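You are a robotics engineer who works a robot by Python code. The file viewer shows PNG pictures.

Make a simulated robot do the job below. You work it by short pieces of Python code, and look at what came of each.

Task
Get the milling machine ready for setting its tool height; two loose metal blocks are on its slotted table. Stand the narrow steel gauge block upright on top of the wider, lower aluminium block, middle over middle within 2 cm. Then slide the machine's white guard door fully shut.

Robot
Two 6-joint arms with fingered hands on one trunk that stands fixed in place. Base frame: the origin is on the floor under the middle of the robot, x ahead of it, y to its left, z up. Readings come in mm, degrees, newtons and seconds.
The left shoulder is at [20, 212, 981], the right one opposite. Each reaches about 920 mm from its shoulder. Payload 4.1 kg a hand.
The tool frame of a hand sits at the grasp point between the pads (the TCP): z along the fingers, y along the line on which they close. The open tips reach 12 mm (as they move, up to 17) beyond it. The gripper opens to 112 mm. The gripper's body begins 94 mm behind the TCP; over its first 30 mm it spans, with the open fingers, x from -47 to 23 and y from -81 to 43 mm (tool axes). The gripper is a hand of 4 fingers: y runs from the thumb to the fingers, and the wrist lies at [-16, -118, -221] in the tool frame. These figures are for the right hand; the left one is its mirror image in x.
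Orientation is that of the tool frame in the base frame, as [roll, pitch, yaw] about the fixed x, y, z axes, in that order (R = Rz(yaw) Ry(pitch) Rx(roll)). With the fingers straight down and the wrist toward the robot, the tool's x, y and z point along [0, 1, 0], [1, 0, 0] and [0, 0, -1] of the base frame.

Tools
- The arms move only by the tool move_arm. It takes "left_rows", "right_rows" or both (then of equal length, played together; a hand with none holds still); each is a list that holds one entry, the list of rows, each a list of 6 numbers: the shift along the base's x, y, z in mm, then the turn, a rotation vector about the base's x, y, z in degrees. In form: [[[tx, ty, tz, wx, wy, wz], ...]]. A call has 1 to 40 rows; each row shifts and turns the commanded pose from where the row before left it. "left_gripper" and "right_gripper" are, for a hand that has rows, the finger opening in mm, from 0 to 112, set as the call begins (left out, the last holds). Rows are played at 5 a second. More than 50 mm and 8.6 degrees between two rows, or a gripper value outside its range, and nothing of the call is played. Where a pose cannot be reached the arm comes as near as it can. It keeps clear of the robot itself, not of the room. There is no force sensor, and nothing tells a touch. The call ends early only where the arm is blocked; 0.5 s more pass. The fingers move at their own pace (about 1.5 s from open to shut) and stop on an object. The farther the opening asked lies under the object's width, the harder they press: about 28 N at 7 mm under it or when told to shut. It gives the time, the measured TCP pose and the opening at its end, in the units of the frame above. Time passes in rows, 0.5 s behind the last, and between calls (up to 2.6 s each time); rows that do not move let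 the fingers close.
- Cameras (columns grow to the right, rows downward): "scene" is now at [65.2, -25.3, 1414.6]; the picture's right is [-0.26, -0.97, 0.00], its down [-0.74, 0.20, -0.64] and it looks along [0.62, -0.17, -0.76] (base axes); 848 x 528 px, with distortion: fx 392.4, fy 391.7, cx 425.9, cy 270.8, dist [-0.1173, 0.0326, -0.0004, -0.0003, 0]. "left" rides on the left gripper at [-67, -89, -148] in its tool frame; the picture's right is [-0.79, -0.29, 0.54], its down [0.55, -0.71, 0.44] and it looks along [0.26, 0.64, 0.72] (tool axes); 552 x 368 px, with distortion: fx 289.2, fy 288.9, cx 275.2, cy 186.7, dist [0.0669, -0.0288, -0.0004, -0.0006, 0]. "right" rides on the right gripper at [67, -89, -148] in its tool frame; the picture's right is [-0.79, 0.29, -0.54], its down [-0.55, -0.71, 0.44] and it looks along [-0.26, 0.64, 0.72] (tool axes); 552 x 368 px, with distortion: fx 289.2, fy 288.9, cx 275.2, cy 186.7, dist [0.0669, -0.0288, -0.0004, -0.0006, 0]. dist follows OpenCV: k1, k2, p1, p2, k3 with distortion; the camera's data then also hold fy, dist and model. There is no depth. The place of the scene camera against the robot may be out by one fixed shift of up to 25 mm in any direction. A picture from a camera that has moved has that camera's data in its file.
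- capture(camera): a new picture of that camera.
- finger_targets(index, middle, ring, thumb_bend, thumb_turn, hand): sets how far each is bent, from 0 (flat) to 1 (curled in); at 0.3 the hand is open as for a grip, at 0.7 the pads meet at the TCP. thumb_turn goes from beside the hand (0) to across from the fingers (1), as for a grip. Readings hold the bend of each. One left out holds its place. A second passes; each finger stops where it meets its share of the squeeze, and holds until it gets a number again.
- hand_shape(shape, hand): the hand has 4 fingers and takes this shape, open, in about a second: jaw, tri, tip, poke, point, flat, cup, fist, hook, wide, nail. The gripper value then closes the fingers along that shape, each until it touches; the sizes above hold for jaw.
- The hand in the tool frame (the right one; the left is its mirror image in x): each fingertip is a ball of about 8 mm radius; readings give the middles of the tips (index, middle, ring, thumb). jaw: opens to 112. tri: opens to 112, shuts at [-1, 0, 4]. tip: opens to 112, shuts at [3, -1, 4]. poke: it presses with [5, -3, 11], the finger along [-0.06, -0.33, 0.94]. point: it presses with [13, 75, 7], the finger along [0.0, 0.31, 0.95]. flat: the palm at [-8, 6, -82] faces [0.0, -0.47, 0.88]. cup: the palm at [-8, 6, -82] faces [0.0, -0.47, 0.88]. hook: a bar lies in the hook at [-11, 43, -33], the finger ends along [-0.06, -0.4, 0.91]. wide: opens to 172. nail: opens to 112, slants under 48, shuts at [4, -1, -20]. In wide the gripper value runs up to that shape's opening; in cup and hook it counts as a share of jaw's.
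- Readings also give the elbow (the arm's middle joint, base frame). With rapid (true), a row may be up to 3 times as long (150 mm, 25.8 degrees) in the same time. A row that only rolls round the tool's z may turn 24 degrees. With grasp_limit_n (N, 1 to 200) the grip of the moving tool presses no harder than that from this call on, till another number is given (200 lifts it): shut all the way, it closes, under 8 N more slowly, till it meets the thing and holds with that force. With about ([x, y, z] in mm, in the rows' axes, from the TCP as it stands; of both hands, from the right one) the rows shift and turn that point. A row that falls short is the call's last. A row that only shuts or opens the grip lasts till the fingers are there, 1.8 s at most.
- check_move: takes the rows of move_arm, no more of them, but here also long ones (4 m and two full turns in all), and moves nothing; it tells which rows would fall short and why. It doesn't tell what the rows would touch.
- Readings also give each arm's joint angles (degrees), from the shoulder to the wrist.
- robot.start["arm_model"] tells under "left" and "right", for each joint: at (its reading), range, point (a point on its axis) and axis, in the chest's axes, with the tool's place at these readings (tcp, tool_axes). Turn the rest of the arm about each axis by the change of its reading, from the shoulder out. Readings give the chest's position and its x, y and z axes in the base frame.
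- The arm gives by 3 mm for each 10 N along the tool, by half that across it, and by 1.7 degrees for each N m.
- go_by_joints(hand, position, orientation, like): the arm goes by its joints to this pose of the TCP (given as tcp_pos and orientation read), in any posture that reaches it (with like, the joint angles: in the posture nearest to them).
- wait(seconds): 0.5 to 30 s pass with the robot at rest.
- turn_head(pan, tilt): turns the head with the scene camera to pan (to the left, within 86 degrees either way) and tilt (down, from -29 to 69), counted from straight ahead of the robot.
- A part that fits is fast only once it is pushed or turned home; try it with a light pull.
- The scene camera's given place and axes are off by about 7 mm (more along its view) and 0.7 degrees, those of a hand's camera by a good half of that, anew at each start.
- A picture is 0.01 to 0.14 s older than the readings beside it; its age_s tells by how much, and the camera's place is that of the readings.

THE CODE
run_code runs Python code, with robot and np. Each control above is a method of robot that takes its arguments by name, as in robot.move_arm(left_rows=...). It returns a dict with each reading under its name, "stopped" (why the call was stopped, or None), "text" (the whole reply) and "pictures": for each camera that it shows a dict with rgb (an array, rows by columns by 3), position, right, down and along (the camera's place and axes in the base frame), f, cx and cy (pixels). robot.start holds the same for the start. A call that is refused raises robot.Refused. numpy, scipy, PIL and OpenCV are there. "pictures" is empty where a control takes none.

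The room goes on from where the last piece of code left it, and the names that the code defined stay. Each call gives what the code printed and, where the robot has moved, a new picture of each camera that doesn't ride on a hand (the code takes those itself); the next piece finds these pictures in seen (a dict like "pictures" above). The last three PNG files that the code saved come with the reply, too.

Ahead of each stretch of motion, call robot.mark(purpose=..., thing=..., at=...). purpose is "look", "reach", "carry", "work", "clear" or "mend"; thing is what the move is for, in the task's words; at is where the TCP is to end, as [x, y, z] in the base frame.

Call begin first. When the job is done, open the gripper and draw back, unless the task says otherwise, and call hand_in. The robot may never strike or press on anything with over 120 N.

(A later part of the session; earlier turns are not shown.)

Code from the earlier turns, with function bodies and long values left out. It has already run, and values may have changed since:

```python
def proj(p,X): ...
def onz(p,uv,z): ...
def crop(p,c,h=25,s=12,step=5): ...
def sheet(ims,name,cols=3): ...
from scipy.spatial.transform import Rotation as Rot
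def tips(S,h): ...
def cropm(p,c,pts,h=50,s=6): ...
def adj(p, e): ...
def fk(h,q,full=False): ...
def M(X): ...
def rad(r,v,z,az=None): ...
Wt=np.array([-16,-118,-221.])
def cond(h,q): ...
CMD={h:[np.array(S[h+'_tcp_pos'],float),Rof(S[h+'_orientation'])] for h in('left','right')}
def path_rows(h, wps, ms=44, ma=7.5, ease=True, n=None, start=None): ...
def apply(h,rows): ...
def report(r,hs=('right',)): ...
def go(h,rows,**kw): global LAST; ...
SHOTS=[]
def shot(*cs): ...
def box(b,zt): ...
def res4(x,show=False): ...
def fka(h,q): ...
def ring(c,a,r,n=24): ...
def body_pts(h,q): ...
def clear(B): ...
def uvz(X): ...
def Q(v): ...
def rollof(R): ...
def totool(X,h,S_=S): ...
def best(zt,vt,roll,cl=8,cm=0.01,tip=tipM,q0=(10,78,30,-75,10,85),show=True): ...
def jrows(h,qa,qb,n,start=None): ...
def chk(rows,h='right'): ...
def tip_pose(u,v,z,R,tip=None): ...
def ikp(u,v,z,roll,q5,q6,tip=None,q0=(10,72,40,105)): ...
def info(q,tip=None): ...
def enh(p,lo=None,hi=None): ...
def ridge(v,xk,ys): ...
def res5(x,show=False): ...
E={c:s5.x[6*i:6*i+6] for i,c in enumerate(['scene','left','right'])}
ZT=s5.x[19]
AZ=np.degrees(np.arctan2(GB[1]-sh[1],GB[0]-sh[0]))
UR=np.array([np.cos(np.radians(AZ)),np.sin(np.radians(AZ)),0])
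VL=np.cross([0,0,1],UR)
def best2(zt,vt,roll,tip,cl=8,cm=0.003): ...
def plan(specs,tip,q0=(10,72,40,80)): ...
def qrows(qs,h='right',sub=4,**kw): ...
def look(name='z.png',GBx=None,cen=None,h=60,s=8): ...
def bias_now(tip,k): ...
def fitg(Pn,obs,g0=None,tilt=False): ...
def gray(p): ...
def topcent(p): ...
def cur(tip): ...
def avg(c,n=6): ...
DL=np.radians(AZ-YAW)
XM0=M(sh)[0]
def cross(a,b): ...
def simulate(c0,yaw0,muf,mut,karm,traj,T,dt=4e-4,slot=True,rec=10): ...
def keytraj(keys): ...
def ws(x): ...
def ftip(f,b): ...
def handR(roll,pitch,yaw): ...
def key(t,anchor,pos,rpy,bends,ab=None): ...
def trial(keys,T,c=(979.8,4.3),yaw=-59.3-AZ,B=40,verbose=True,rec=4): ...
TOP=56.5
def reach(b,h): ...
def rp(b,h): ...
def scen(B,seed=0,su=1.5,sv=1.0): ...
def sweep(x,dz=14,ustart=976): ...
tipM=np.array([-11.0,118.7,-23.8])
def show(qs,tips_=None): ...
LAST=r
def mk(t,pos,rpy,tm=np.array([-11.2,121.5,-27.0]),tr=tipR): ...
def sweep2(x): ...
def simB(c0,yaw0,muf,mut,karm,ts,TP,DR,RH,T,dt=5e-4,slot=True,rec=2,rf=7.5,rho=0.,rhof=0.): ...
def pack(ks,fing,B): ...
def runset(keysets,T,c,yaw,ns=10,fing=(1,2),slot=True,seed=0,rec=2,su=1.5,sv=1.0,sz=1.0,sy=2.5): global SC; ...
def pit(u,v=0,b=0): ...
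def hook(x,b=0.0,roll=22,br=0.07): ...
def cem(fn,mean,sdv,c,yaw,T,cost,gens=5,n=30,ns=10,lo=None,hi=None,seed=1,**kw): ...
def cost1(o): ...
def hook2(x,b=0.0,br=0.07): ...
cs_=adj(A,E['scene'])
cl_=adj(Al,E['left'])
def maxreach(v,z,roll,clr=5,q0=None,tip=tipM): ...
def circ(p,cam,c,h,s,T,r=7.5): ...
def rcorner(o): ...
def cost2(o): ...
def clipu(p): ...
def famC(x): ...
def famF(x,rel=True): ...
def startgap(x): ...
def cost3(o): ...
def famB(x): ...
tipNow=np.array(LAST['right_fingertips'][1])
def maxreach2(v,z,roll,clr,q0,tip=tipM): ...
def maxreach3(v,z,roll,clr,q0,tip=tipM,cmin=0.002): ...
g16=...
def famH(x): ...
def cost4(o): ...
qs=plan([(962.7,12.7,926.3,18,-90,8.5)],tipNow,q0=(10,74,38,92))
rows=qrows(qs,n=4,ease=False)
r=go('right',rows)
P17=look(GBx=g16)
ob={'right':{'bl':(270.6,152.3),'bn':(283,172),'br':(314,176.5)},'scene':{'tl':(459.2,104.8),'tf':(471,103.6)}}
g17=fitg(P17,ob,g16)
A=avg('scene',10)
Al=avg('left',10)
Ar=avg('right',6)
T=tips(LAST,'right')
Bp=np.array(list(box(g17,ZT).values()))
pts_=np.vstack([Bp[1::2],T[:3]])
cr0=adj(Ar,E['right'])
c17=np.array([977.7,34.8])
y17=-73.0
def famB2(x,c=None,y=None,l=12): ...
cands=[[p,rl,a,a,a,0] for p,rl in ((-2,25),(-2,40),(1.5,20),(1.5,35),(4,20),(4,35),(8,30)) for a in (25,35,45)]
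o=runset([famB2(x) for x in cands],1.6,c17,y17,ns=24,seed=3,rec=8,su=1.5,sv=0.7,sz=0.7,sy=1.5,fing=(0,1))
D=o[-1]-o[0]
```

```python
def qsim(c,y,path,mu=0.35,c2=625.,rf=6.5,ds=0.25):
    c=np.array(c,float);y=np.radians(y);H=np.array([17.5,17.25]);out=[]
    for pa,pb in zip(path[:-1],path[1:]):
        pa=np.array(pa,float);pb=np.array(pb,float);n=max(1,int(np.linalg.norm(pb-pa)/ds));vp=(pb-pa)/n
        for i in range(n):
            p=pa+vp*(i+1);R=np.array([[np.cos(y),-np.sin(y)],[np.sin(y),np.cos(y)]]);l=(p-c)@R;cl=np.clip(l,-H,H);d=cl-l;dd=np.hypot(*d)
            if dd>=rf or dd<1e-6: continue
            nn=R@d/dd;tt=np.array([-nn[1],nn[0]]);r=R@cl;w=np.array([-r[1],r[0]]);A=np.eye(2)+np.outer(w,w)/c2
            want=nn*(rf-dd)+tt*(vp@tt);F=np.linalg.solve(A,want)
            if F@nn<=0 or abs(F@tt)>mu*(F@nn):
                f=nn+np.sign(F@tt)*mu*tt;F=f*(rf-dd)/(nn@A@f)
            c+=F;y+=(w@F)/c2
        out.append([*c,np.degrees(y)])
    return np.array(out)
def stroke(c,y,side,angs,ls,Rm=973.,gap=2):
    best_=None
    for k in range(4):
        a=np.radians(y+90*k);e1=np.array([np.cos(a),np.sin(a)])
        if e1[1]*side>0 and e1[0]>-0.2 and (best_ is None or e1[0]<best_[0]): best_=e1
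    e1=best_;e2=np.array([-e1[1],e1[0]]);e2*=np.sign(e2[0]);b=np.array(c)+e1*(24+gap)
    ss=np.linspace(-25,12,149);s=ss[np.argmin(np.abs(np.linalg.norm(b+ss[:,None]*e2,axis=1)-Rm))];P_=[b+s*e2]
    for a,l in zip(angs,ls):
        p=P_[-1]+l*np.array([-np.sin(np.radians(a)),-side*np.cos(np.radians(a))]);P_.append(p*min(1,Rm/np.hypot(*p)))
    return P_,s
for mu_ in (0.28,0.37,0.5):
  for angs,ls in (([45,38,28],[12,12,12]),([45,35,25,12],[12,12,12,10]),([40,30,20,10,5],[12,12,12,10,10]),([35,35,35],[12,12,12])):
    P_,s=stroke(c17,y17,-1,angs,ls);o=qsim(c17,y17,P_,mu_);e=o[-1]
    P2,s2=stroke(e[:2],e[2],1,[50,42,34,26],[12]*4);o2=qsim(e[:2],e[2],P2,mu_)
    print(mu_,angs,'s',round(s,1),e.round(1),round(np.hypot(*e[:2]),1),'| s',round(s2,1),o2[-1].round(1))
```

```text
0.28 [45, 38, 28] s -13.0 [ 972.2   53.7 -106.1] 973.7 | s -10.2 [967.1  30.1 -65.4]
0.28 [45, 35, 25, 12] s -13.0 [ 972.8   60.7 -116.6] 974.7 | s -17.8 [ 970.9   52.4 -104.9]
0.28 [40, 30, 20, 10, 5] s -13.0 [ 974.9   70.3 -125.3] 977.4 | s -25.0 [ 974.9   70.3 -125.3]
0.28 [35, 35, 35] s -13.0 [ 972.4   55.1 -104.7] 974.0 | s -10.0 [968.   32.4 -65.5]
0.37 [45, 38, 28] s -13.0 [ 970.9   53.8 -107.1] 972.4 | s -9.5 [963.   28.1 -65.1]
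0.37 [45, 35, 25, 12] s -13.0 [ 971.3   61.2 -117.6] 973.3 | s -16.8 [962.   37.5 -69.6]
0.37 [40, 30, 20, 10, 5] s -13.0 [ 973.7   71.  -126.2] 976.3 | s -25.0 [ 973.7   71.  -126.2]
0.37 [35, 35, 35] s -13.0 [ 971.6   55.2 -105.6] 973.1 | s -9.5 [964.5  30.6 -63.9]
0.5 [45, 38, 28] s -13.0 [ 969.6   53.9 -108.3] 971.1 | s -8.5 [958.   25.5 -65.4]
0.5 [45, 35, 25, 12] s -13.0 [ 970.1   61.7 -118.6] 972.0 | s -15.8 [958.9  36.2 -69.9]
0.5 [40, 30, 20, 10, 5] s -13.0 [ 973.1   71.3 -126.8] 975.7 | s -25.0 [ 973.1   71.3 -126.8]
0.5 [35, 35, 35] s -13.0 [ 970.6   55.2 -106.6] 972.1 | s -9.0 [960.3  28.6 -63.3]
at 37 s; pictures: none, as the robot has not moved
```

```python
def famB3(x): return famB2(x,l=16)
mB,bB=cem(famB3,[3,48,35,33,30,0],[2,8,7,7,7,6],c17,y17,1.6,cost4,gens=4,n=30,ns=12,lo=[-2,15,0,0,0,-25],hi=[20,75,60,60,60,25],fing=(0,1),sv=0.7,sz=0.7,sy=1.5)
o=runset([famB3(mB),famB3(bB)],1.6,c17,y17,ns=50,fing=(0,1),seed=5,rec=8,sv=0.7,sz=0.7,sy=1.5);D=o[-1]-o[0]
for i in range(2): print('du',np.percentile(D[i,:,0],[0,10,50,90,100]).round(1),'dyaw',np.percentile(D[i,:,2],[0,10,50,90,100]).round(1),'tilt',np.percentile(o[-1][i,:,3],[50,90,100]).round(1))
print(np.median(o[:,0],1).round(1));print(mB,np.round(famB3(mB)[1][1],1))
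```

```text
0 22 -12.0 -12.8 [ 3.5 54.1 23.5 34.8 38.6 -1.8] [-15.2  32.  -25.    2.2] -11.7 8.0
1 42 -13.0 -13.5 [ 4.1 53.3 27.7 36.8 41.4 -2.6] [-16.1  30.5 -24.7   3.6] -11.8 11.4
2 62 -13.5 -13.5 [ 3.9 52.4 27.8 35.2 35.3 -3. ] [-15.9  32.1 -24.    3. ] -11.6 10.7
3 83 -13.5 -13.6 [ 3.5 51.2 30.9 42.6 40.4 -1.2] [-16.   27.7 -29.5   2.8] -10.8 10.8
du [-19.6 -17.8 -13.3 -10.1  -5.1] dyaw [-49.  -39.3 -32.4 -19.3  -9.4] tilt [ 0.6  5.7 12.3]
du [-19.9 -17.5 -13.  -10.3  -5.3] dyaw [-48.6 -40.5 -34.  -22.3 -11.8] tilt [ 0.5  5.6 14.7]
[[ 977.3   34.6  -73.3    0.     0.     0.     0.     0.     0.     7.9  -15.3]
 [ 977.2   34.7  -73.3    0.2   -0.    -1.     3.     4.2    0.     7.1  -14.9]
 [ 974.9   39.   -76.5    0.5    0.1   -2.4    3.2    3.9    2.6    5.4  -15.8]
 [ 971.7   45.4  -81.2    0.5    0.1   -2.4    3.1    3.9    2.5    5.3  -16.5]
 [ 968.1   50.8  -88.4    0.6    0.1   -2.3    3.     3.8    2.4    5.4  -17.8]
 [ 965.4   56.3  -96.2    0.6    0.1   -2.1    2.5    1.8    2.1    5.7  -20. ]
 [ 963.5   61.9 -103.5    0.6    0.    -1.5    0.8    0.     1.3    6.8  -23.4]
 [ 963.1   63.3 -105.7    0.6   -0.    -0.2    0.     0.     0.     7.8  -23.9]
 [ 963.1   63.3 -105.7    0.6   -0.    -0.    -0.     0.     0.     8.   -23.7]]
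[ 3.93075283 52.05032144 28.7091983  38.375035   37.72967415 -0.66432688] [[965.   24.7  52.6]
 [971.2   5.1  30.3]
 [952.8   5.   -0.4]]
at 37 s; pictures: none, as the robot has not moved
```

```python
tipR0=ftip('r',0)[0];print(tipR0)
tipI1=np.array([17.1,107.5,-29.3])
def show2(qs):
    for q in qs:
        x,R=fk('right',q);print('   ring0',uvz(x+R@tipR0).round(1),'index',uvz(x+R@tipI1).round(1),'thumb',uvz(x+R@np.array([44.6,62.2,-52.6])).round(0))
qU=plan([(965,9,938,19,-89,8)],tipM,q0=(10,74,38,92))[0]
qO=plan([(972.5,1,934,25,-86,6.5)],tipM,q0=(10,76,33,92))[0]
qD,_,ok_=maxreach3(2,912,44,4.5,[9,78,0,30,-85,7,110],tipM);info(qD,tipM)
qE=plan([(964.5,16.5,912,44,-88,9.5)],tipM,q0=(8,75,36,112))[0]
show2([qU,qO,qD,qE])
```

```text
[-39.2 108.1 -27.4]
0.0 tip [965.   9. 938.] [  8.7  71.8   0.   40.1 -89.    8.   91.2] rpy [19.  13.6 -0.9] wrist [ 665.   13. 1011.] clr [30.6 28.6] c 0.018
0.0 tip [972.5   1.  934. ] [  9.1  76.4   0.   32.6 -86.    6.5  93.8] rpy [25.  11.2 -1.9] wrist [670.  11. 994.] clr [14.1 21.3] c 0.006
tip [969.9   2.  912. ] [  8.5  77.9   0.   31.6 -84.1   4.8 111.6] rpy [44.  13.4 -3.5] wrist [670.  20. 983.] clr [ 4.5 13.8] c 0.002
0.0 tip [964.5  16.5 912. ] [  6.3  77.3   0.   33.3 -88.    9.5 117.6] rpy [44.  15.1 -6.1] wrist [668.  48. 992.] clr [11.6 16.5] c 0.013
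   ring0 [951. -16. 928.] index [955.6  36.9 947. ] thumb [908.  68. 957.]
   ring0 [958.  -22.2 920.9] index [963.8  28.2 945.4] thumb [917.  60. 957.]
   ring0 [953.1 -14.4 892.8] index [964.   24.8 931.8] thumb [921.  56. 955.]
   ring0 [946.4   1.  893.2] index [960.2  39.5 932. ] thumb [919.  72. 956.]
at 37 s; pictures: none, as the robot has not moved
```

```python
qD,_,ok_=maxreach3(2.5,919.5,36,4,[9,78,0,30,-85,7,105],tipM);info(qD,tipM)
qC,_,ok_=maxreach3(6.5,919.5,36,4,qD,tipM);info(qC,tipM)
uC=uvz(fk('right',qC)[0]+fk('right',qC)[1]@tipM)[0]
qE=plan([(uC-5.5,13,919.5,36,-87,8),(uC-11,19.5,919.5,36,-90,9.5)],tipM,q0=(8,75,36,108))
show([qD,qC]+qE)
rows=qrows([qU,qO,qD],ms=12,ma=6,ease=False)+path_rows('right',jrows('right',qD,qC,2)+jrows('right',qC,qE[0],3)+jrows('right',qE[0],qE[1],3),n=5,ease=False,start=fk('right',qD))
print(np.round(rows,1));print(chk(rows))
p_,R_=CMD['right']
for w in rows:
    p_=p_+w[:3];R_=Rot.from_rotvec(np.radians(w[3:])).as_matrix()@R_;print(uvz(p_+R_@tipM).round(1))
```

```text
tip [972.2   2.5 919.5] [  8.8  78.3   0.   30.7 -84.5   5.3 103.5] rpy [36.  12.  -2.8] wrist [671.  17. 983.] clr [ 4.  14.3] c 0.002
tip [972.2   6.5 919.5] [  8.6  78.3   0.   30.7 -84.5   5.2 103.5] rpy [36.  12.  -2.5] wrist [671.  19. 983.] clr [ 4.  14.1] c 0.002
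0.0 tip [966.7  13.  919.5] [  7.4  75.8   0.   35.2 -87.    8.  107.4] rpy [36.  14.2 -3.8] wrist [668.  32. 995.] clr [15.4 20.6] c 0.012
0.0 tip [961.2  19.5 919.5] [  6.7  73.6   0.   39.2 -90.    9.5 111.4] rpy [36.  15.8 -4.3] wrist [ 665.   41. 1003.] clr [22.9 21.6] c 0.022
   ring [953.7  -7.2 891.6] index [966.4  26.9 936.2]
   ring [953.7  -3.3 891.6] index [966.3  30.9 936.2]
   ring [946.9   3.7 892.3] index [962.   37.5 936.4]
   ring [940.6  10.4 892.9] index [957.2  44.  936.6]
[[ 5.  -0.6  7.7  1.7 -1.6 -0.6]
 [10.1 -0.1 -2.4  4.3 -3.  -1.9]
 [ 3.1  8.3 -1.4  5.3 -1.  -1.5]
 [ 2.9  7.9 -1.1  5.3 -0.9 -1.5]
 [-0.1  4.9  0.4  0.1  0.3  0.1]
 [-1.5  3.6  1.3  0.2  0.8 -0.5]
 [-1.7  3.6  1.4  0.2  0.8 -0.5]
 [-2.3  4.6  1.4  0.2  0.9 -0.4]
 [-2.7  4.9  1.5  0.2  0.8 -0.3]]
every row is in reach
right fingertips at the last pose, as now bent (base frame): [[965.0, -355.0, 936.0], [966.0, -383.0, 923.0], [944.0, -386.0, 894.0], [930.0, -314.0, 957.0]]
[966.6   7.6 937.3]
[972.5   1.  934. ]
[972.4   1.6 927. ]
[972.2   2.5 919.5]
[971.5   7.4 919.4]
[969.5   9.9 919.3]
[967.3  12.4 919.4]
[964.5  15.8 919.4]
[961.2  19.5 919.5]
at 37 s; pictures: scene
```

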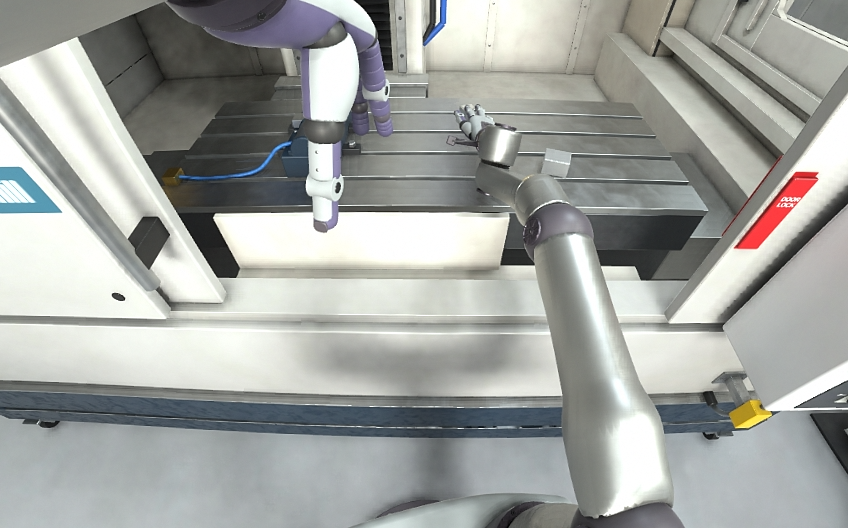

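```python
robot.mark(purpose='work',thing='steel gauge block: draw it within reach',at=[float(v) for v in fk('right',qE[-1])[0].round(0)])
r=go('right',rows);QC=qE[-1]
print(uvz(tips(r,'right')).round(1))
def look2(g,cen=None):
    A=avg('scene',6);Al=avg('left',6);Ar=avg('right',4);Pn={'scene':A,'left':Al,'right':Ar};SHOTS.append((Pn,LAST))
    T=tips(LAST,'right');Bp=np.array(list(box(g,ZT).values()));pts_=np.vstack([Bp[1::2],T[:3]]);cr0=adj(Ar,E['right']);cs_=adj(A,E['scene']);cl_=adj(Al,E['left'])
    sheet([cropm(A,proj(cs_,Bp).mean(0),proj(cs_,pts_),24,20),cropm(Al,proj(cl_,Bp).mean(0),proj(cl_,pts_),24,20),cropm(Ar,proj(cr0,Bp).mean(0) if cen is None else cen,proj(cr0,Bp),60,8),crop(Ar,(276,184),160,3,20)],'z.png',2);return Pn
def guv(u,v,y): X=rad(u,v,0);return np.r_[X[:2],y+AZ,g17[3:]]
P18=look2(guv(973,43,-88))
```

```text
t 39.1 stopped None
right [896.4, -292.5, 874.1] [160.0, -34.0, 62.0] err [1.6 2.  0.5] [-0.1  0.  -0.1] gap 43.0 bend [0.0, 0.0, 0.08, 0.71, 0.0] q [6.5, 73.8, 0.0, 39.1, -90.9, 9.8, 112.2]
  tips tool [[16.8, 108.1, -29.2], [-10.5, 120.8, -27.0], [-38.3, 98.0, -16.9], [44.6, 62.2, -52.6]] 
  tips base [[966.9, -355.0, 936.9], [966.9, -382.1, 923.5], [944.7, -385.4, 893.6], [930.9, -313.8, 957.7]]
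[[957.2  46.5 936.9]
 [962.5  19.9 923.5]
 [941.5  12.2 893.6]
 [913.8  79.8 957.7]]
at 39 s; pictures: scene, z.png
```

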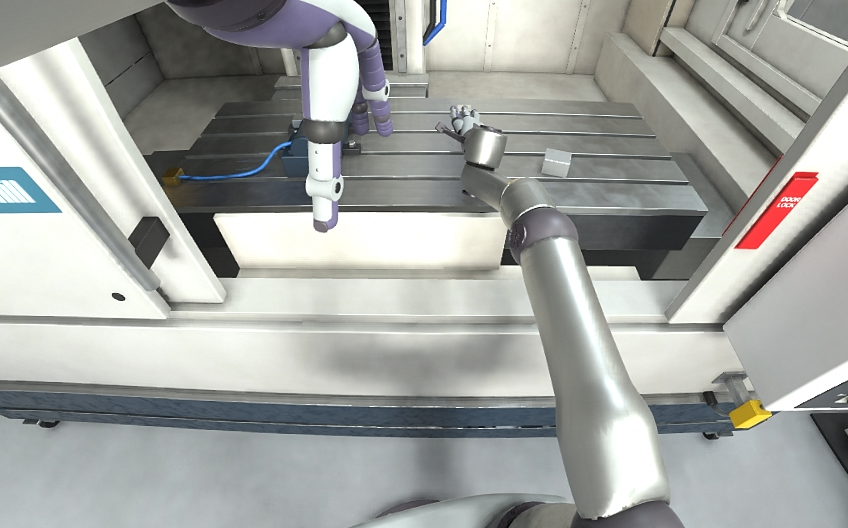

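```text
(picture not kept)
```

```python
ob={'right':{'bl':(284.8,154.8),'bn':(291.8,171.2)},'scene':{'tl':(457.2,104.4),'tf':(470.3,104.4),'tn':(457.6,110.4)},'left':{'tf':(270.6,55.2),'tl':(262.3,63.3)}}
g18=fitg(P18,ob,g17)
```

```text
fit [ 981.7 -362.9 -104.4] uv [973.3  41.6] mach [1042.8  -90. ] res [-0.4 -0.3 -0.2  0.4  0.3  0.   0.2  0.   0.7  0.1  0.3 -0.5  0.1 -0. ]
    {'tn': [957.0, 60.0, 932.2], 'tl': [991.5, 58.2, 932.2], 'tr': [955.2, 25.1, 932.2], 'tf': [989.6, 23.2, 932.2]}
at 39 s; pictures: none, as the robot has not moved
```

```python
c18=np.array([974.,43.9]);y18=-93.
def rmax(zs): return 671.6+np.sqrt(308.1**2-(984-(935.5-TOP+zs))**2)
def famB4(x,c=None,y=None,l=18):
    c=c18 if c is None else c;y=y18 if y is None else y
    press,roll,a1,a2,a3,dr,dp=x;a=np.radians(y);e1=np.array([np.cos(a),np.sin(a)]);e2=np.array([-e1[1],e1[0]])
    k0=key(0,'m',[0,0,0],(roll,13,-1.5),(0,0,0.07));dz=k0[1][0][2]+press
    um=rmax(TOP-dz);s=(um-0.3-(c+e1*26)[0])/e2[0];p0=c+e1*26+s*e2
    P_=[p0+[0,-1],p0]
    for a in (a1,a2,a3): 
        p=P_[-1]+l*np.array([-np.sin(np.radians(a)),np.cos(np.radians(a))]);P_.append(p*min(1,um/np.hypot(*p)))
    def K_(t,p,z,rl):
        k=key(t,'m',[*p,0],(rl,13,-1.5),(0,0,0.07));return key(t,'m',[*p,z-k[1][0][2]],(rl,13,-1.5),(0,0,0.07))
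    return [K_(0,P_[0],TOP+max(0.5,-press),roll),K_(0.2,P_[1],TOP-press,roll),K_(0.55,P_[2],TOP-press-dp/3,roll+dr/3),K_(0.9,P_[3],TOP-press-dp*2/3,roll+dr*2/3),K_(1.25,P_[4],TOP-press-dp,roll+dr),K_(1.45,P_[4]+[0.5,-2],TOP+4,roll+dr)]
print(rmax(TOP-16),XM0,np.degrees(DL))
cands=[[p,rl,a,a,a,0,0] for p,rl in ((-2,40),(2,36),(2,48),(4,42),(4,54),(8,48)) for a in (15,25,35,45)]
for sl in (True,False):
  o=runset([famB4(x) for x in cands],1.6,c18,y18,ns=16,seed=3,rec=8,su=1.5,sv=0.7,sz=0.7,sy=1.5,fing=(0,1),slot=sl)
  D=o[-1]-o[0];rr=np.hypot(o[-1][...,0],o[-1][...,1])-np.hypot(o[0][...,0],o[0][...,1])
  for i,x in enumerate(cands):
    print(sl,x[:3],'dr',np.percentile(rr[i],[10,50,90]).round(1),'dv',np.median(D[i,:,1]).round(1),'dyaw',np.median(D[i,:,2]).round(1),'tilt',np.percentile(o[-1][i,:,3],[50,75,90,100]).round(1))
```

```text
972.8728995445824 74.7 3.9891979385375205
True [-2, 40, 15] dr [-4.7 -1.3  0.9] dv 47.3 dyaw -21.3 tilt [  0.3   1.1   3.9 180. ]
True [-2, 40, 25] dr [-8.2 -3.8  0.4] dv 40.2 dyaw -33.1 tilt [  0.3   0.7   1.8 180. ]
True [-2, 40, 35] dr [-9.9 -5.7 -1.3] dv 28.7 dyaw -32.8 tilt [ 0.3  0.6  1.2 17.5]
True [-2, 40, 45] dr [-9.9 -6.2 -2. ] dv 18.5 dyaw -27.1 tilt [0.3 0.4 0.5 0.6]
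True [2, 36, 15] dr [-9.9 -9.5 -7.5] dv 48.5 dyaw -0.5 tilt [0.5 1.  1.8 7. ]
True [2, 36, 25] dr [-16.6 -15.  -12.3] dv 44.9 dyaw -4.1 tilt [1.6 2.6 4.8 6. ]
True [2, 36, 35] dr [-17.9 -14.7 -10. ] dv 37.7 dyaw -14.8 tilt [ 3.3  5.3 10.3 14.8]
True [2, 36, 45] dr [-17.1 -10.9  -6. ] dv 25.0 dyaw -21.5 tilt [ 0.6  6.2 10.  26.8]
True [2, 48, 15] dr [-9.8 -9.5 -7. ] dv 48.8 dyaw -0.9 tilt [0.5 0.7 0.9 1.8]
True [2, 48, 25] dr [-16.3 -15.1 -11.3] dv 45.0 dyaw -7.1 tilt [1.1 2.2 4.1 4.8]
True [2, 48, 35] dr [-17.5 -14.8  -9.1] dv 37.3 dyaw -16.2 tilt [ 2.5  5.6  9.9 12.9]
True [2, 48, 45] dr [-16.3  -9.8  -5.7] dv 24.2 dyaw -20.4 tilt [ 0.5  6.  14.3 27.1]
True [4, 42, 15] dr [-9.8 -9.5 -9.1] dv 48.3 dyaw -0.4 tilt [ 0.9  1.4  2.9 10.3]
True [4, 42, 25] dr [-16.2 -14.8 -12.8] dv 44.8 dyaw -2.2 tilt [4.5 5.7 6.9 9. ]
True [4, 42, 35] dr [-15.1 -13.4 -11.3] dv 39.2 dyaw -8.2 tilt [12.7 15.  19.8 23.1]
True [4, 42, 45] dr [-14.4 -10.8  -7. ] dv 24.9 dyaw -18.2 tilt [17.3 20.1 27.6 38.5]
True [4, 54, 15] dr [-9.7 -9.5 -9. ] dv 48.3 dyaw -0.8 tilt [0.7 1.  1.3 2.7]
True [4, 54, 25] dr [-16.2 -15.  -14.1] dv 44.7 dyaw -2.9 tilt [3.9 5.2 5.9 6.5]
True [4, 54, 35] dr [-14.9 -13.5 -10.9] dv 38.8 dyaw -8.1 tilt [12.6 14.1 17.1 19.5]
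True [4, 54, 45] dr [-14.   -9.1  -5.8] dv 23.7 dyaw -18.5 tilt [17.1 21.6 28.  33.5]
True [8, 48, 15] dr [-9.6 -9.2 -8.5] dv 47.6 dyaw -1.2 tilt [1.5 3.1 4.3 9.3]
True [8, 48, 25] dr [-13.8 -11.5  -7.7] dv 43.5 dyaw -4.2 tilt [ 8.6 11.2 13.9 19.4]
True [8, 48, 35] dr [-10.8  -4.4   3. ] dv 38.3 dyaw -9.2 tilt [ 23.   29.5  33.1 108.3]
True [8, 48, 45] dr [-42.8 -10.    0.5] dv 31.6 dyaw -15.3 tilt [ 35.8  94.5 179.8 179.9]
False [-2, 40, 15] dr [-4.7 -1.3  1. ] dv 47.3 dyaw -20.9 tilt [  0.3   1.1   3.9 180. ]
False [-2, 40, 25] dr [-8.2 -3.9  0.5] dv 40.2 dyaw -32.3 tilt [  0.3   0.7   1.8 180. ]
False [-2, 40, 35] dr [-9.9 -5.7 -1.3] dv 28.8 dyaw -32.7 tilt [ 0.3  0.5  1.2 17.5]
False [-2, 40, 45] dr [-10.   -6.3  -1.9] dv 18.6 dyaw -26.9 tilt [0.3 0.4 0.5 0.6]
False [2, 36, 15] dr [-10.   -9.7  -7.6] dv 48.5 dyaw -0.4 tilt [0.5 1.  1.7 7.1]
False [2, 36, 25] dr [-18.3 -17.5 -12.3] dv 45.3 dyaw -3.5 tilt [0.5 0.9 1.2 3. ]
False [2, 36, 35] dr [-24.8 -17.3 -10. ] dv 37.8 dyaw -13.1 tilt [ 0.6  1.   1.9 13.2]
False [2, 36, 45] dr [-19.2 -11.   -6. ] dv 24.9 dyaw -22.4 tilt [ 0.6  2.4  9.8 26.7]
False [2, 48, 15] dr [-9.9 -9.6 -7. ] dv 48.8 dyaw -0.8 tilt [0.4 0.6 0.8 1.9]
False [2, 48, 25] dr [-18.3 -16.4 -11.3] dv 45.3 dyaw -6.2 tilt [0.4 0.7 0.9 1.3]
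False [2, 48, 35] dr [-24.2 -16.5  -9.1] dv 37.5 dyaw -14.3 tilt [0.5 0.8 1.  8.8]
False [2, 48, 45] dr [-18.8 -10.4  -5.7] dv 24.2 dyaw -21.9 tilt [ 0.5  1.8 11.4 28. ]
False [4, 42, 15] dr [-9.9 -9.6 -9.3] dv 48.3 dyaw -0.2 tilt [ 0.7  1.3  2.5 12.5]
False [4, 42, 25] dr [-18.6 -18.1 -16.1] dv 45.2 dyaw -0.6 tilt [0.8 1.4 1.6 5.1]
False [4, 42, 35] dr [-26.7 -21.6 -13.7] dv 40.1 dyaw -6.0 tilt [ 0.9  9.6 16.8 23.1]
False [4, 42, 45] dr [-27.1 -12.3  -7.1] dv 24.8 dyaw -18.2 tilt [ 6.5 20.6 27.7 38.5]
False [4, 54, 15] dr [-9.9 -9.6 -9.2] dv 48.3 dyaw -0.7 tilt [0.5 0.9 1.1 2.3]
False [4, 54, 25] dr [-18.6 -18.1 -17. ] dv 45.1 dyaw -0.8 tilt [0.6 1.  1.3 1.8]
False [4, 54, 35] dr [-26.7 -21.  -13.6] dv 39.7 dyaw -6.5 tilt [ 0.7  7.3 14.5 18.3]
False [4, 54, 45] dr [-26.1  -9.9  -5.9] dv 23.6 dyaw -18.0 tilt [ 5.3 23.  28.2 33.6]
False [8, 48, 15] dr [-9.8 -9.4 -8.8] dv 47.6 dyaw -0.7 tilt [1.1 2.5 2.9 9.3]
False [8, 48, 25] dr [-18.4 -16.9  -8.6] dv 44.1 dyaw -2.1 tilt [ 1.4 10.6 13.2 19.4]
False [8, 48, 35] dr [-26.4 -18.9   1. ] dv 38.6 dyaw -8.3 tilt [ 12.5  29.5  33.1 108.3]
False [8, 48, 45] dr [-44.7 -27.5  -5.3] dv 33.7 dyaw -12.0 tilt [ 35.6  94.5 179.9 180. ]
at 39 s; pictures: none, as the robot has not moved
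```

```python
robot.mark(purpose='work',thing='steel gauge block: draw it within reach',at=[float(v) for v in fk('right',QC)[0].round(0)])
r=robot.finger_targets(ring=0.0,hand='right');LAST=r;report(r);print(uvz(tips(r,'right')).round(1))
tipMe=np.array(r['right_fingertips'][1]);tipI1=np.array([17.0,107.8,-29.3]);tipR0=np.array(r['right_fingertips'][2])
print('cmd',cur(tipMe).round(1),cur(tipI1).round(1))
qA=plan([(964,15,925,37,-89,9)],tipMe,q0=(7,74,38,112))[0]
qB,_,_=maxreach3(15.5,923,38,6,[8,78,0,30,-85,7,105],tipMe);info(qB,tipMe)
qC,_,_=maxreach3(18,918,39,4,qB,tipMe);info(qC,tipMe)
uC=uvz(fk('right',qC)[0]+fk('right',qC)[1]@tipMe)[0]
qE=plan([(uC-4.5,27,918,39,-87,5.5),(uC-9.5,36,918,39,-90,5.5)],tipMe,q0=(8,75,36,108))
show2([qA,qB,qC]+qE)
```

```text
t 40.4 stopped None
right [896.8, -292.1, 874.3] [160.0, -34.1, 62.0] err [2.  2.4 0.7] [-0.  -0.  -0.1] gap 43.0 bend [0.0, 0.0, 0.0, 0.71, 0.0] q [6.6, 73.8, 0.0, 39.0, -90.9, 9.7, 112.2]
  tips tool [[16.8, 108.1, -29.2], [-10.9, 118.2, -22.7], [-38.9, 109.7, -28.1], [44.6, 62.2, -52.6]] 
  tips base [[967.3, -354.7, 937.1], [967.5, -379.1, 919.3], [947.4, -396.1, 905.4], [931.3, -313.5, 957.8]]
[[957.5  46.8 937.1]
 [962.6  22.9 919.3]
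 [946.2   2.4 905.4]
 [914.1  80.1 957.8]]
cmd [961.3  20.3 918.6] [955.9  44.4 936.4]
0.0 tip [964.  15. 925.] [  6.9  74.2   0.   37.4 -89.    9.  111. ] rpy [37.  14.8 -4.5] wrist [ 666.   37. 1005.] clr [24.2 24.4] c 0.018
tip [972.7  15.5 923. ] [  8.1  78.3   0.   30.5 -85.6   4.7 106.5] rpy [38.  11.6 -2. ] wrist [670.  25. 986.] clr [ 6. 15.] c 0.002
tip [971.9  18.  918. ] [  8.   78.5   0.   30.8 -85.2   4.7 107.2] rpy [39.  12.1 -2. ] wrist [670.  27. 984.] clr [ 4.  13.2] c 0.002
0.0 tip [967.4  27.  918. ] [  7.3  75.9   0.   35.4 -87.    5.5 109.5] rpy [39.  14.  -1.6] wrist [668.  34. 993.] clr [13.6 18.9] c 0.008
0.0 tip [962.4  36.  918. ] [  7.   73.5   0.   39.7 -90.    5.5 112.6] rpy [39.  15.4 -0.8] wrist [ 665.   39. 1001.] clr [20.6 19.7] c 0.013
   ring0 [947.7  -5.2 910.5] index [958.5  38.9 943.1] thumb [915.  72. 964.]
   ring0 [958.   -5.1 907.3] index [965.2  38.9 941.1] thumb [920.  70. 959.]
   ring0 [957.1  -2.3 902.1] index [964.7  41.1 936.6] thumb [919.  72. 956.]
   ring0 [952.3   6.6 902.5] index [960.6  50.  936.8] thumb [916.  80. 958.]
   ring0 [947.2  15.4 902.9] index [955.8  58.9 937. ] thumb [911.  89. 959.]
at 40 s; pictures: scene
```

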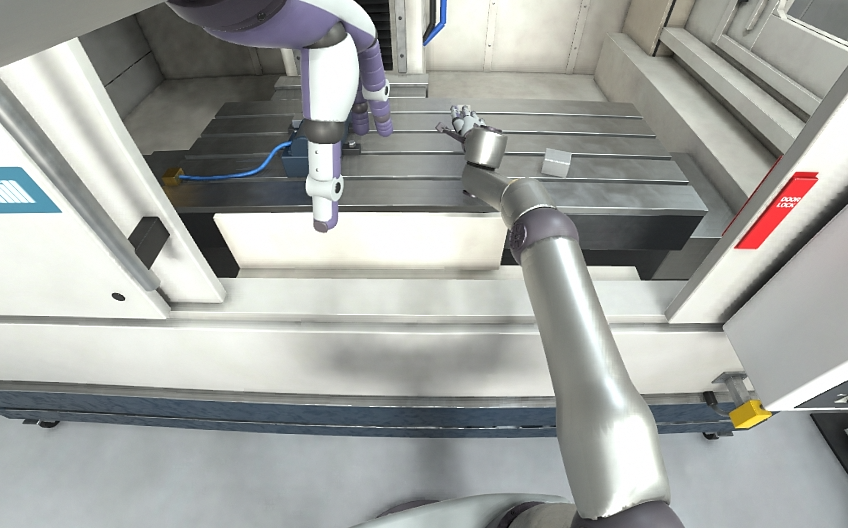

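```python
tipMe=np.array([-10.5,120.8,-27.0])
P19=look2(g18)
```

```text
at 40 s; pictures: z.png
```

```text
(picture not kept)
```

```python
g19=fitg(P19,{'right':{'bl':(283.2,154.5),'bn':(288,171)},'scene':{'tl':(456.6,104.4),'tf':(469.8,104.4)},'left':{'tf':(270.5,55.6),'tl':(261.7,63.8)}},g18)
qA=plan([(964,17,923,36,-89,9)],tipM,q0=(7,74,38,112))[0]
qB,_,_=maxreach3(17,921.5,36,5,[8,78,0,30,-85,7,105],tipM);info(qB,tipM)
qC,_,_=maxreach3(20,916,36,4,qB,tipM);info(qC,tipM)
uC=uvz(fk('right',qC)[0]+fk('right',qC)[1]@tipM)[0]
qE=plan([(uC-4.7,30,915.7,36,-87,6.5),(uC-10,39.5,915.5,36,-90,7.5)],tipM,q0=(8,75,36,108))
show2([qA,qB,qC]+qE)
rows=path_rows('right',[fk('right',qA)],n=1)+path_rows('right',jrows('right',qA,qB,2),n=2,ease=False,start=fk('right',qA))+path_rows('right',[fk('right',qC)],n=1,start=fk('right',qB))+path_rows('right',jrows('right',qC,qE[0],3)+jrows('right',qE[0],qE[1],3),n=5,ease=False,start=fk('right',qC))
print(chk(rows))
def trace(rows,tip=tipM):
    p_,R_=CMD['right']
    for w in rows:
        p_=p_+w[:3];R_=Rot.from_rotvec(np.radians(w[3:])).as_matrix()@R_;print(uvz(p_+R_@tip).round(1),uvz(p_+R_@tipI1).round(1))
trace(rows)
robot.mark(purpose='work',thing='steel gauge block: draw it within reach',at=[float(v) for v in fk('right',qE[-1])[0].round(0)])
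r=go('right',rows);QC=qE[-1]
print(uvz(tips(r,'right')).round(1))
P20=look2(guv(964,59,-95))
```

```text
fit [ 983.2 -359.6 -107.8] uv [974.1  45.2] mach [1043.3  -86.4] res [ 0.1 -0.2 -0.   0.3 -0.1 -0.2 -0.3  0.1 -0.1 -0.2 -0.  -0.1]
    {'tn': [958.9, 64.5, 932.2], 'tl': [993.2, 60.6, 932.2], 'tr': [955.0, 29.7, 932.2], 'tf': [989.3, 25.8, 932.2]}
0.0 tip [964.  17. 923.] [  6.9  74.5   0.   37.3 -89.    9.  110. ] rpy [36.  14.8 -4.2] wrist [ 666.   38. 1002.] clr [21.6 22.6] c 0.018
tip [972.2  17.  921.5] [  8.   78.4   0.   30.7 -84.7   5.1 103.6] rpy [36.  11.8 -1.8] wrist [670.  26. 984.] clr [ 5. 14.] c 0.002
tip [971.2  20.  916. ] [  7.7  78.4   0.   31.3 -83.3   5.5 102.5] rpy [36.  12.5 -1.7] wrist [670.  28. 982.] clr [ 4.  12.6] c 0.002
0.0 tip [966.5  30.  915.7] [  7.   75.9   0.   35.9 -87.    6.5 106.8] rpy [36.  14.3 -1.6] wrist [668.  38. 992.] clr [12.3 17.5] c 0.01
0.0 tip [961.2  39.5 915.5] [  6.3  73.9   0.   39.7 -90.    7.5 110.4] rpy [36.  15.8 -1.6] wrist [664.  47. 999.] clr [19.3 17.8] c 0.018
   ring0 [948.   -2.9 907.9] index [958.4  41.9 939.8] thumb [915.  75. 960.]
   ring0 [957.9  -3.6 905.7] index [964.8  41.7 937.9] thumb [919.  73. 955.]
   ring0 [956.7  -0.6 900.3] index [963.8  44.7 932.5] thumb [918.  76. 951.]
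   ring0 [951.6   9.4 900.5] index [959.6  54.6 932.4] thumb [914.  86. 952.]
   ring0 [945.9  18.9 900.6] index [954.8  64.1 932.4] thumb [910.  95. 953.]
every row is in reach
right fingertips at the last pose, as now bent (base frame): [[969.0, -336.0, 933.0], [971.0, -361.0, 915.0], [950.0, -378.0, 901.0], [931.0, -296.0, 953.0]]
[964.  17. 923.] [958.4  41.9 939.8]
[968.7  17.2 921.8] [962.1  41.9 938.4]
[972.2  17.  921.5] [964.8  41.7 937.9]
[971.2  20.  916. ] [963.8  44.7 932.5]
[969.5  24.  915.8] [962.3  48.7 932.4]
[967.6  27.9 915.7] [960.6  52.6 932.4]
[965.5  31.8 915.6] [958.8  56.4 932.4]
[963.4  35.7 915.5] [956.8  60.3 932.4]
[961.2  39.5 915.5] [954.8  64.1 932.4]
t 42.7 stopped None
right [896.1, -276.7, 871.3] [159.7, -34.2, 64.7] err [1.4 1.7 1.7] [-0.1 -0.3 -0.3] gap 43.4 bend [0.0, 0.0, 0.0, 0.71, 0.0] q [6.4, 73.9, 0.0, 39.7, -93.3, 7.6, 113.7]
  tips tool [[17.6, 108.9, -31.2], [-10.7, 121.7, -28.7], [-38.9, 109.7, -28.1], [44.6, 62.2, -52.6]] 
  tips base [[968.8, -336.6, 936.6], [969.9, -364.4, 922.5], [951.1, -378.3, 902.7], [931.1, -296.5, 955.0]]
[[955.4  64.8 936.6]
 [962.   37.9 922.5]
 [946.3  20.5 902.7]
 [910.6  96.7 955. ]]
at 43 s; pictures: scene, z.png
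```

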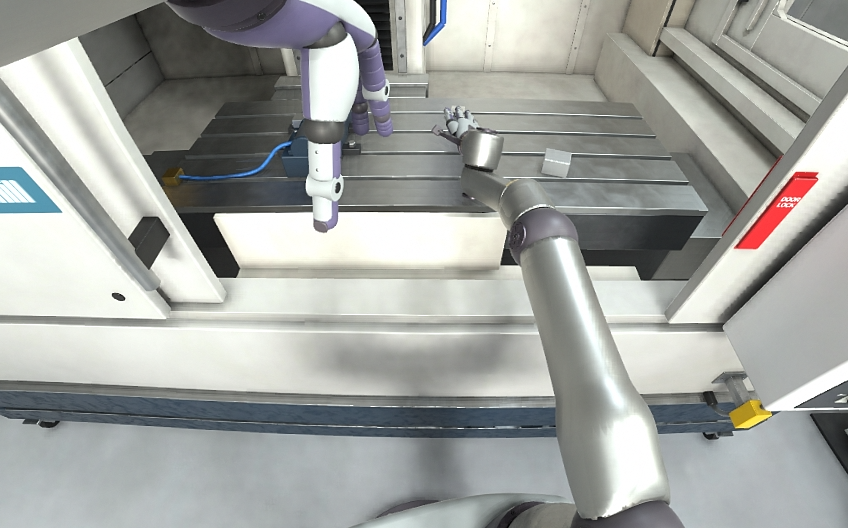

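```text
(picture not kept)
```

```python
ob={'right':{'bl':(290.2,154),'bn':(291.8,170)},'scene':{'tl':(451.4,105.2),'tf':(464.4,105.6)},'left':{'tf':(268.2,60.2),'tl':(259.2,68)}}
g20=fitg(P20,ob,g19);_=fitg(P20,ob,g19,tilt=True)
cr0=adj(P20['right'],E['right']);print([M(onz(cr0,p_,ZT)) for p_ in [(291.8,170),(318,171.3),(291,173.6),(291,176.3),(291,183.5)]])
```

```text
fit [ 981.3 -343.7 -111. ] uv [969.1  60.3] mach [1037.3  -71.6] res [-0.1 -0.2 -0.1  0.6  0.1 -0.2  0.2  0.1 -0.3 -0.7 -0.2 -0.4]
    {'tn': [955.0, 80.5, 932.2], 'tl': [989.1, 74.7, 932.2], 'tr': [949.2, 46.0, 932.2], 'tf': [983.2, 40.2, 932.2]}
fit [ 965.2 -336.6 -111.5    8.9    2.5    2.6] uv [951.9  64.2] mach [1019.9  -69. ] res [ 0.   0.1  0.   0.1 -0.2 -0.3  0.   0.3  0.  -0.3 -0.2 -0.2]
    {'tn': [939.4, 83.6, 942.5], 'tl': [973.3, 77.5, 940.5], 'tr': [933.2, 49.1, 941.6], 'tf': [967.1, 43.1, 939.6], 'bn': [936.8, 85.2, 892.9], 'bl': [970.7, 79.2, 890.9], 'br': [930.6, 50.8, 892.0], 'bf': [964.5, 44.8, 890.0]}
[array([1022.9,  -52.8,  882.5]), array([1020.8,  -75.5,  882.5]), array([1016.4,  -51.2,  882.5]), array([1011.7,  -50.5,  882.5]), array([999.9, -48.8, 882.5])]
at 43 s; pictures: none, as the robot has not moved
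```

```python
OFF=np.array([0.7,2.3]);ZOFF=936.2-TOP   # camera->reading offset of the block; reading z of sim z=0
tipIe=np.array([17.3,108.6,-30.3]);RUV=np.array([UR,VL,[0,0,1.]])
def kq(t,q,tm=tipMe,ti=tipIe,tr=None,bias=(0.7,1.5,0.4),bm=0,bi=0):
    x,R=fk('right',q) if len(q)==7 else q;tr=tipR0 if tr is None else tr
    return (t,[uvz(x+R@k)+bias-[0,0,ZOFF] for k in (ti,tm,tr)],[RUV@R@ftip('i',bi)[1],RUV@R@ftip('m',bm)[1],RUV@R@ftip('r',0)[1]],RUV@R)
import io,contextlib
def qplan(*a,**k):
    with contextlib.redirect_stdout(io.StringIO()): return plan(*a,**k)
s1=qplan([(972.2,2.5,919.5,36,-84.5,5.3),(971.5,7.4,919.4,36,-85,5.5),(966.7,13,919.5,36,-87,8),(961.2,19.5,919.5,36,-90,9.5)],tipM,q0=(8,75,36,108))
K1=[kq(t,q) for t,q in zip((0,0.2,0.6,1.0),s1)]
K2=[kq(t,q) for t,q in zip((0,0.2,0.6,1.0),[qB,qC]+qE)]
rng=np.random.default_rng(0);n=600
PR=np.c_[rng.uniform(.2,.65,n),rng.uniform(.2,.65,n),rng.uniform(.7,2.3,n),rng.uniform(0,14,n),rng.uniform(0,10,n)];PR[:300,1]=PR[:300,0]
def simK(K_,c,y,PR,T=1.3,dc=None,fing=(0,1),slot=False):
    n=len(PR);ts=np.array([k[0] for k in K_]);f=list(fing);tile=lambda a:np.repeat(np.array(a)[None],n,0)
    TP=tile([np.array(k[1])[f] for k in K_]);TP[...,2]+=dc[:,2][:,None,None]
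    return simB(np.array(c)+dc[:,:2],np.full(n,y),PR[:,0],PR[:,1],PR[:,2],ts,TP,tile([np.array(k[2])[f] for k in K_]),tile([k[3] for k in K_]),T,slot=slot,rho=PR[:,3],rhof=PR[:,4])
dc=rng.normal(0,[1.8,1.0,0.8],(n,3))
o1=simK(K1,np.array([977.0,32.5])+OFF,-73.2,PR,dc=dc);o2=simK(K2,np.array([973.7,44.2])+OFF,-96,PR,dc=dc)
D1=(o1[-1]-o1[0])[:,:3];D2=(o2[-1]-o2[0])[:,:3]
chi=(((D1-[-3.7,9.1,-19.8])/[.8,1,2])**2).sum(1)+(((D2-[-5,15.3,-3.3])/[.8,1,1.5])**2).sum(1)+(o2[-1][:,3]/2)**2+(o1[-1][:,3]/3)**2
ii=np.argsort(chi)[:25];np.set_printoptions(suppress=True,linewidth=200);print(np.c_[chi[ii],PR[ii],dc[ii],D1[ii],D2[ii]].round(2))
```

```text
[[  2.98   0.21   0.21   1.21   6.     9.25   1.82   0.04   0.12  -3.75   8.76 -18.04  -6.12  15.57  -3.13]
 [  3.03   0.22   0.31   1.18   8.51   8.93   1.29  -0.78   0.29  -3.87   9.31 -18.04  -5.2   15.54  -5.42]
 [  3.24   0.24   0.25   1.48   9.98   1.18  -1.01   0.3    0.87  -3.85   9.04 -17.08  -5.83  15.8   -3.35]
 [  4.12   0.24   0.24   1.16   6.51   3.52   1.36   0.1    0.17  -3.7    8.69 -17.61  -6.2   15.31  -4.37]
 [  4.45   0.33   0.33   1.32   5.43   2.3   -2.68   0.16   0.96  -3.85   8.69 -18.17  -6.36  15.84  -4.22]
 [  4.85   0.27   0.43   1.74   9.46   1.03   1.13   0.25  -0.01  -4.27   8.48 -17.5   -5.96  14.34  -3.67]
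 [  4.95   0.27   0.27   0.72   7.41   6.94  -1.76  -1.25   0.73  -4.18   9.43 -19.14  -5.23  16.38  -5.94]
 [  4.98   0.24   0.24   1.69   4.8    3.44  -0.39  -0.39   1.2   -3.58   9.28 -18.62  -5.56  16.44  -5.8 ]
 [  5.36   0.25   0.44   1.35   2.76   8.92   2.49  -0.79  -1.16  -4.91   8.42 -20.41  -5.93  14.38  -3.22]
 [  5.48   0.32   0.45   1.06   6.57   8.35   0.51  -0.74  -0.51  -4.38   8.54 -18.93  -5.99  14.32  -5.19]
 [  5.6    0.28   0.28   1.51   4.36   5.49   1.5    0.8    0.46  -3.85   8.07 -17.55  -6.09  14.6   -4.69]
 [  5.72   0.31   0.31   1.3    4.05   5.36   0.47   0.13   0.56  -4.07   8.43 -18.5   -6.04  15.15  -5.84]
 [  5.77   0.42   0.42   1.69   7.71   8.95  -3.65   0.57   1.04  -4.33   8.44 -18.34  -6.61  15.45  -3.3 ]
 [  5.79   0.37   0.37   2.23   0.95   8.54  -0.23   1.05   0.95  -4.2    7.81 -18.38  -6.16  14.71  -4.54]
 [  5.82   0.24   0.24   0.78  11.86   4.89  -1.3   -0.27  -0.29  -3.97   9.27 -16.76  -6.26  15.68  -2.02]
 [  5.91   0.31   0.31   0.92   2.34   8.58   2.68  -1.14  -0.81  -3.93   8.94 -19.3   -6.87  15.47  -3.94]
 [  6.07   0.33   0.45   1.36   7.41   9.87   1.3   -0.43  -0.62  -4.42   8.57 -18.69  -6.54  14.5   -2.97]
 [  6.1    0.42   0.42   1.92   3.62   7.34  -0.12   0.51   0.62  -4.21   8.12 -18.63  -6.58  14.89  -3.94]
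 [  6.45   0.21   0.21   0.84   8.01   3.06  -2.23  -0.81   0.05  -3.8    9.57 -18.48  -6.05  16.72  -1.15]
 [  6.62   0.26   0.26   1.26   0.63   8.3    4.61  -1.26  -0.26  -3.75   9.21 -19.47  -6.85  16.02  -4.49]
 [  6.63   0.23   0.23   0.94   4.63   3.59   1.79  -1.44   0.11  -3.58   9.66 -19.26  -6.07  16.53  -5.85]
 [  6.94   0.36   0.36   0.77   0.1    4.6   -2.08  -0.23   0.15  -4.3    8.06 -18.9   -5.92  14.76  -6.08]
 [  6.99   0.46   0.39   1.09   5.02   8.55  -2.25  -0.56   0.64  -4.04   8.81 -18.91  -6.52  15.81  -5.7 ]
 [  7.23   0.23   0.23   1.86  13.77   6.7    1.12   1.12   1.    -3.81   8.71 -14.9   -5.52  14.76  -4.15]
 [  7.28   0.38   0.38   1.41   3.9    4.39  -1.73   1.07   0.59  -4.47   7.62 -18.29  -6.26  14.43  -4.12]]
at 43 s; pictures: none, as the robot has not moved
```

```python
POST=PR[ii];c20=np.array([969.1,60.3])+OFF;y20=-99.6
def rlim(zs,psi,b=0):
    L=np.linalg.norm(ftip('m',b)[0]-Wt);return 671.6+np.sqrt(L**2-(984-(ZOFF+zs))**2)-0.066*(psi+2.5)**2
def face(c,y,k):
    a=np.radians(y+90*k);e1=np.array([np.cos(a),np.sin(a)]);e2=np.array([-e1[1],e1[0]]);return e1,e2*np.sign(e2[0])
def atrad(b,e2,Rm):
    bb=b@e2;return b+(-bb+np.sqrt(bb*bb-b@b+Rm*Rm))*e2
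def famL(x,c=None,y=None,l=15):
    c=c20 if c is None else c;y=y20 if y is None else y
    off,dz,psi,roll,b,a1,a2,a3=x;e1,e2=face(c,y,2);Rm=rlim(TOP-2,psi,b);p0=atrad(c+e1*(17.5+off),e2,Rm);P_=[p0,p0-e1*0.3*dz]
    for a in (a1,a2,a3):
        p=P_[-1]+l*np.array([-np.sin(np.radians(a)),-np.cos(np.radians(a))]);P_.append(p*min(1,Rm/np.hypot(*p)))
    K_=lambda t,p,z:key(t,'m',[*p,z],(roll,10-b*34,psi+np.degrees(p0[1]/p0[0])),(0,b,0))
    return [K_(0,P_[0],TOP+1),K_(0.2,P_[1],TOP-dz),K_(0.55,P_[2],TOP-dz),K_(0.9,P_[3],TOP-dz),K_(1.25,P_[4],TOP-dz),K_(1.45,P_[4]+[0,1],TOP+4)]
def famF2(x,c=None,y=None,l=15):
    c=c20 if c is None else c;y=y20 if y is None else y
    dz,psi,roll,bi,a1,a2,a3=x;e1,e2=face(c,y,2);Rm=rlim(TOP,psi);rp=(roll,9.5,psi+np.degrees(c[1]/c[0]))
    oi=key(0,'m',[0,0,0],rp,(bi,0,0))[1][0][:2];p0=atrad(c+e1*(17.5+7.5+2.5)-oi,e2,Rm);P_=[p0,p0-e1*2]
    for a in (a1,a2,a3):
        p=P_[-1]+l*np.array([-np.sin(np.radians(a)),-np.cos(np.radians(a))]);P_.append(p*min(1,Rm/np.hypot(*p)))
    K_=lambda t,p,z:key(t,'m',[*p,z],rp,(bi,0,0))
    return [K_(0,P_[0],TOP+1),K_(0.2,P_[1],TOP-dz),K_(0.55,P_[2],TOP-dz),K_(0.9,P_[3],TOP-dz),K_(1.25,P_[4],TOP-dz),K_(1.45,P_[4]+[0,1],TOP+4)]
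kw=dict(su=1.8,sv=1.2,sz=0.8,sy=1.5)
def summ(fn,xs,c,y,fing,T=1.6,slot=True,ns=40):
    o=runset([fn(x) for x in xs],T,c,y,ns=ns,fing=fing,seed=5,rec=8,slot=slot,**kw);D=o[-1]-o[0];rr=np.hypot(o[-1][...,0],o[-1][...,1])-np.hypot(o[0][...,0],o[0][...,1])
    for i,x in enumerate(xs): print(np.round(x,2),'dr',np.percentile(rr[i],[10,50,90]).round(1),'dv',np.median(D[i,:,1]).round(1),'dyaw',np.median(D[i,:,2]).round(1),'tilt',np.percentile(o[-1][i,:,3],[50,75,90,100]).round(1))
    return o
print('L');mL,bL=cem(famL,[3.5,8,-5,-10,0.02,45,40,35],[1.2,2.5,2,4,0.02,8,8,8],c20,y20,1.6,cost4,gens=3,n=30,ns=12,lo=[0,0,-15,-15,0,0,0,0],hi=[9,25,3,10,0.12,80,80,80],fing=(1,2),**kw)
print('F');mF,bF=cem(famF2,[6,-4,-8,0.08,40,40,40],[2.5,2,5,0.025,8,8,8],c20,y20,1.6,cost4,gens=3,n=30,ns=12,lo=[0,-15,-15,0,0,0,0],hi=[20,3,30,0.2,80,80,80],fing=(0,1),**kw)
```

```text
L
0 24 3.7 -11.4 [ 4.6  5.2 -6.6 -9.7  0.  46.3 36.3 44.8] [-12.4 -23.6  23.1   1.8] -0.0 9.5
1 47 3.4 -9.4 [ 4.4  6.1 -6.1 -7.5  0.  49.  45.4 32.4] [-11.1 -22.9  19.9   3.4] -0.0 13.9
2 70 -8.7 -10.7 [ 3.8  7.6 -5.  -7.3  0.  40.7 27.  24.1] [-12.8 -29.7   9.2   2.6] 0.3 6.4
F
0 23 -9.7 -14.1 [  6.7  -4.4 -12.2   0.1  32.4  40.1  31. ] [-13.  -19.4  36.8   1. ] -0.0 1.9
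1 45 -15.8 -16.8 [ 5.4 -5.7 -8.4  0.  43.  47.1 41.5] [-16.6 -15.   43.1   3.2] -5.1 9.8
2 65 -16.7 -17.2 [  5.7  -6.9 -12.6   0.   34.   45.4  40.5] [-16.7 -18.7  43.7   3. ] -14.7 8.3
at 43 s; pictures: none, as the robot has not moved
```

```python
print(mF.round(3),bF.round(3));print(np.round(famF2(mF)[1][1],1))
xs=[mF,[6,-6,-8,0.04,38,45,42],[6,-6,-8,0.02,38,45,42],[6,-6,-8,0.07,38,45,42],[6,-6,0,0.07,38,45,42],[9,-6,-8,0.04,38,45,42],[12,-6,-8,0.04,38,45,42],[9,-6,-8,0.04,50,50,50],[9,-6,-8,0.04,30,35,35],[6,-3,-8,0.04,38,45,42],[6,-9,-8,0.04,38,45,42]]
o=summ(famF2,xs,c20,y20,(0,1))
print(np.median(o[:,1],1).round(1))
_=summ(famF2,xs[:2]+xs[5:8],c20,y20,(0,1),slot=False)
```

```text
[ 5.827 -4.727 -6.845  0.055 31.182 45.096 40.379] [  5.671  -6.919 -12.601   0.033  33.987  45.375  40.521]
[[958.9  90.3  33.8]
 [973.   64.7  50.7]
 [961.7  36.6  52. ]]
[ 5.83 -4.73 -6.84  0.05 31.18 45.1  40.38] dr [-19.5 -18.1 -15.7] dv -21.4 dyaw 38.7 tilt [1.  2.3 3.6 7. ]
[ 6.   -6.   -8.    0.04 38.   45.   42.  ] dr [-20.4 -18.6 -16.5] dv -19.9 dyaw 39.5 tilt [ 1.2  4.3  8.9 14.1]
[ 6.   -6.   -8.    0.02 38.   45.   42.  ] dr [-20.6 -18.4 -10.9] dv -20.1 dyaw 39.2 tilt [ 1.3 14.  23.2 25.1]
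[ 6.   -6.   -8.    0.07 38.   45.   42.  ] dr [-19.9 -18.5 -15.4] dv -18.5 dyaw 39.3 tilt [1.1 2.4 4.5 6.6]
[ 6.   -6.    0.    0.07 38.   45.   42.  ] dr [-20.1 -18.4 -16.1] dv -19.1 dyaw 39.7 tilt [ 1.3  5.2 12.8 14.8]
[ 9.   -6.   -8.    0.04 38.   45.   42.  ] dr [-21.4 -19.3 -15.8] dv -20.2 dyaw 39.7 tilt [ 2.5 11.6 16.6 21.4]
[12.   -6.   -8.    0.04 38.   45.   42.  ] dr [-21.5 -19.7 -13.1] dv -20.5 dyaw 36.2 tilt [ 3.5 17.  21.9 28.8]
[ 9.   -6.   -8.    0.04 50.   50.   50.  ] dr [-21.6 -20.2 -14.3] dv -13.1 dyaw 42.8 tilt [ 6.8 13.2 19.1 24. ]
[ 9.   -6.   -8.    0.04 30.   35.   35.  ] dr [-19.4 -17.1 -10.4] dv -26.7 dyaw 31.4 tilt [ 1.5 10.5 26.4 30.1]
[ 6.   -3.   -8.    0.04 38.   45.   42.  ] dr [-19.9 -18.4 -16.1] dv -19.1 dyaw 41.0 tilt [ 1.1  3.6  8.8 12.7]
[ 6.   -9.   -8.    0.04 38.   45.   42.  ] dr [-19.9 -18.5 -16.4] dv -19.1 dyaw 39.9 tilt [ 2.   6.8 13.1 16.8]
[[969.2  62.6 -99.5   0.    0.    0.    0.    0.    0.  -27.3 -13.6]
 [969.1  62.4 -99.5   0.2   0.1   1.1   4.9   0.    7.1 -26.7 -13.7]
 [967.   60.1 -94.4   0.4   0.2   2.3   5.2   2.    6.1 -24.8 -14.2]
 [963.6  55.7 -87.    0.7   0.1   2.6   5.3   2.2   5.9 -24.7 -13.2]
 [960.   51.6 -79.    0.8   0.2   2.5   5.4   2.1   6.  -24.7 -12.3]
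 [956.1  47.6 -71.2   0.8   0.2   2.6   5.4   2.3   6.  -24.7 -11.8]
 [952.5  44.  -64.5   1.2   0.1   2.7   5.6   2.4   5.7 -24.7 -11.4]
 [951.8  42.5 -60.1   1.2  -0.1   1.    0.6   1.    0.  -24.9 -10.7]
 [951.8  42.5 -60.1   1.2  -0.1   0.7   0.1   1.    0.  -24.9 -10.5]]
[ 5.83 -4.73 -6.84  0.05 31.18 45.1  40.38] dr [-19.7 -18.3 -15.5] dv -22.0 dyaw 38.0 tilt [1.  1.5 2.3 3.8]
[ 6.   -6.   -8.    0.04 38.   45.   42.  ] dr [-20.4 -19.  -17.2] dv -20.5 dyaw 39.0 tilt [1.1 1.8 3.6 5.5]
[ 9.   -6.   -8.    0.04 38.   45.   42.  ] dr [-22. -20. -18.] dv -21.1 dyaw 36.6 tilt [ 1.8  3.   6.  10.7]
[12.   -6.   -8.    0.04 38.   45.   42.  ] dr [-22.8 -20.3 -17.5] dv -21.0 dyaw 34.9 tilt [ 2.2  5.8 11.1 28.8]
[ 9.   -6.   -8.    0.04 50.   50.   50.  ] dr [-22.9 -21.2 -18.5] dv -14.1 dyaw 40.0 tilt [ 3.9  7.1 12.1 22.9]
at 43 s; pictures: none, as the robot has not moved
```

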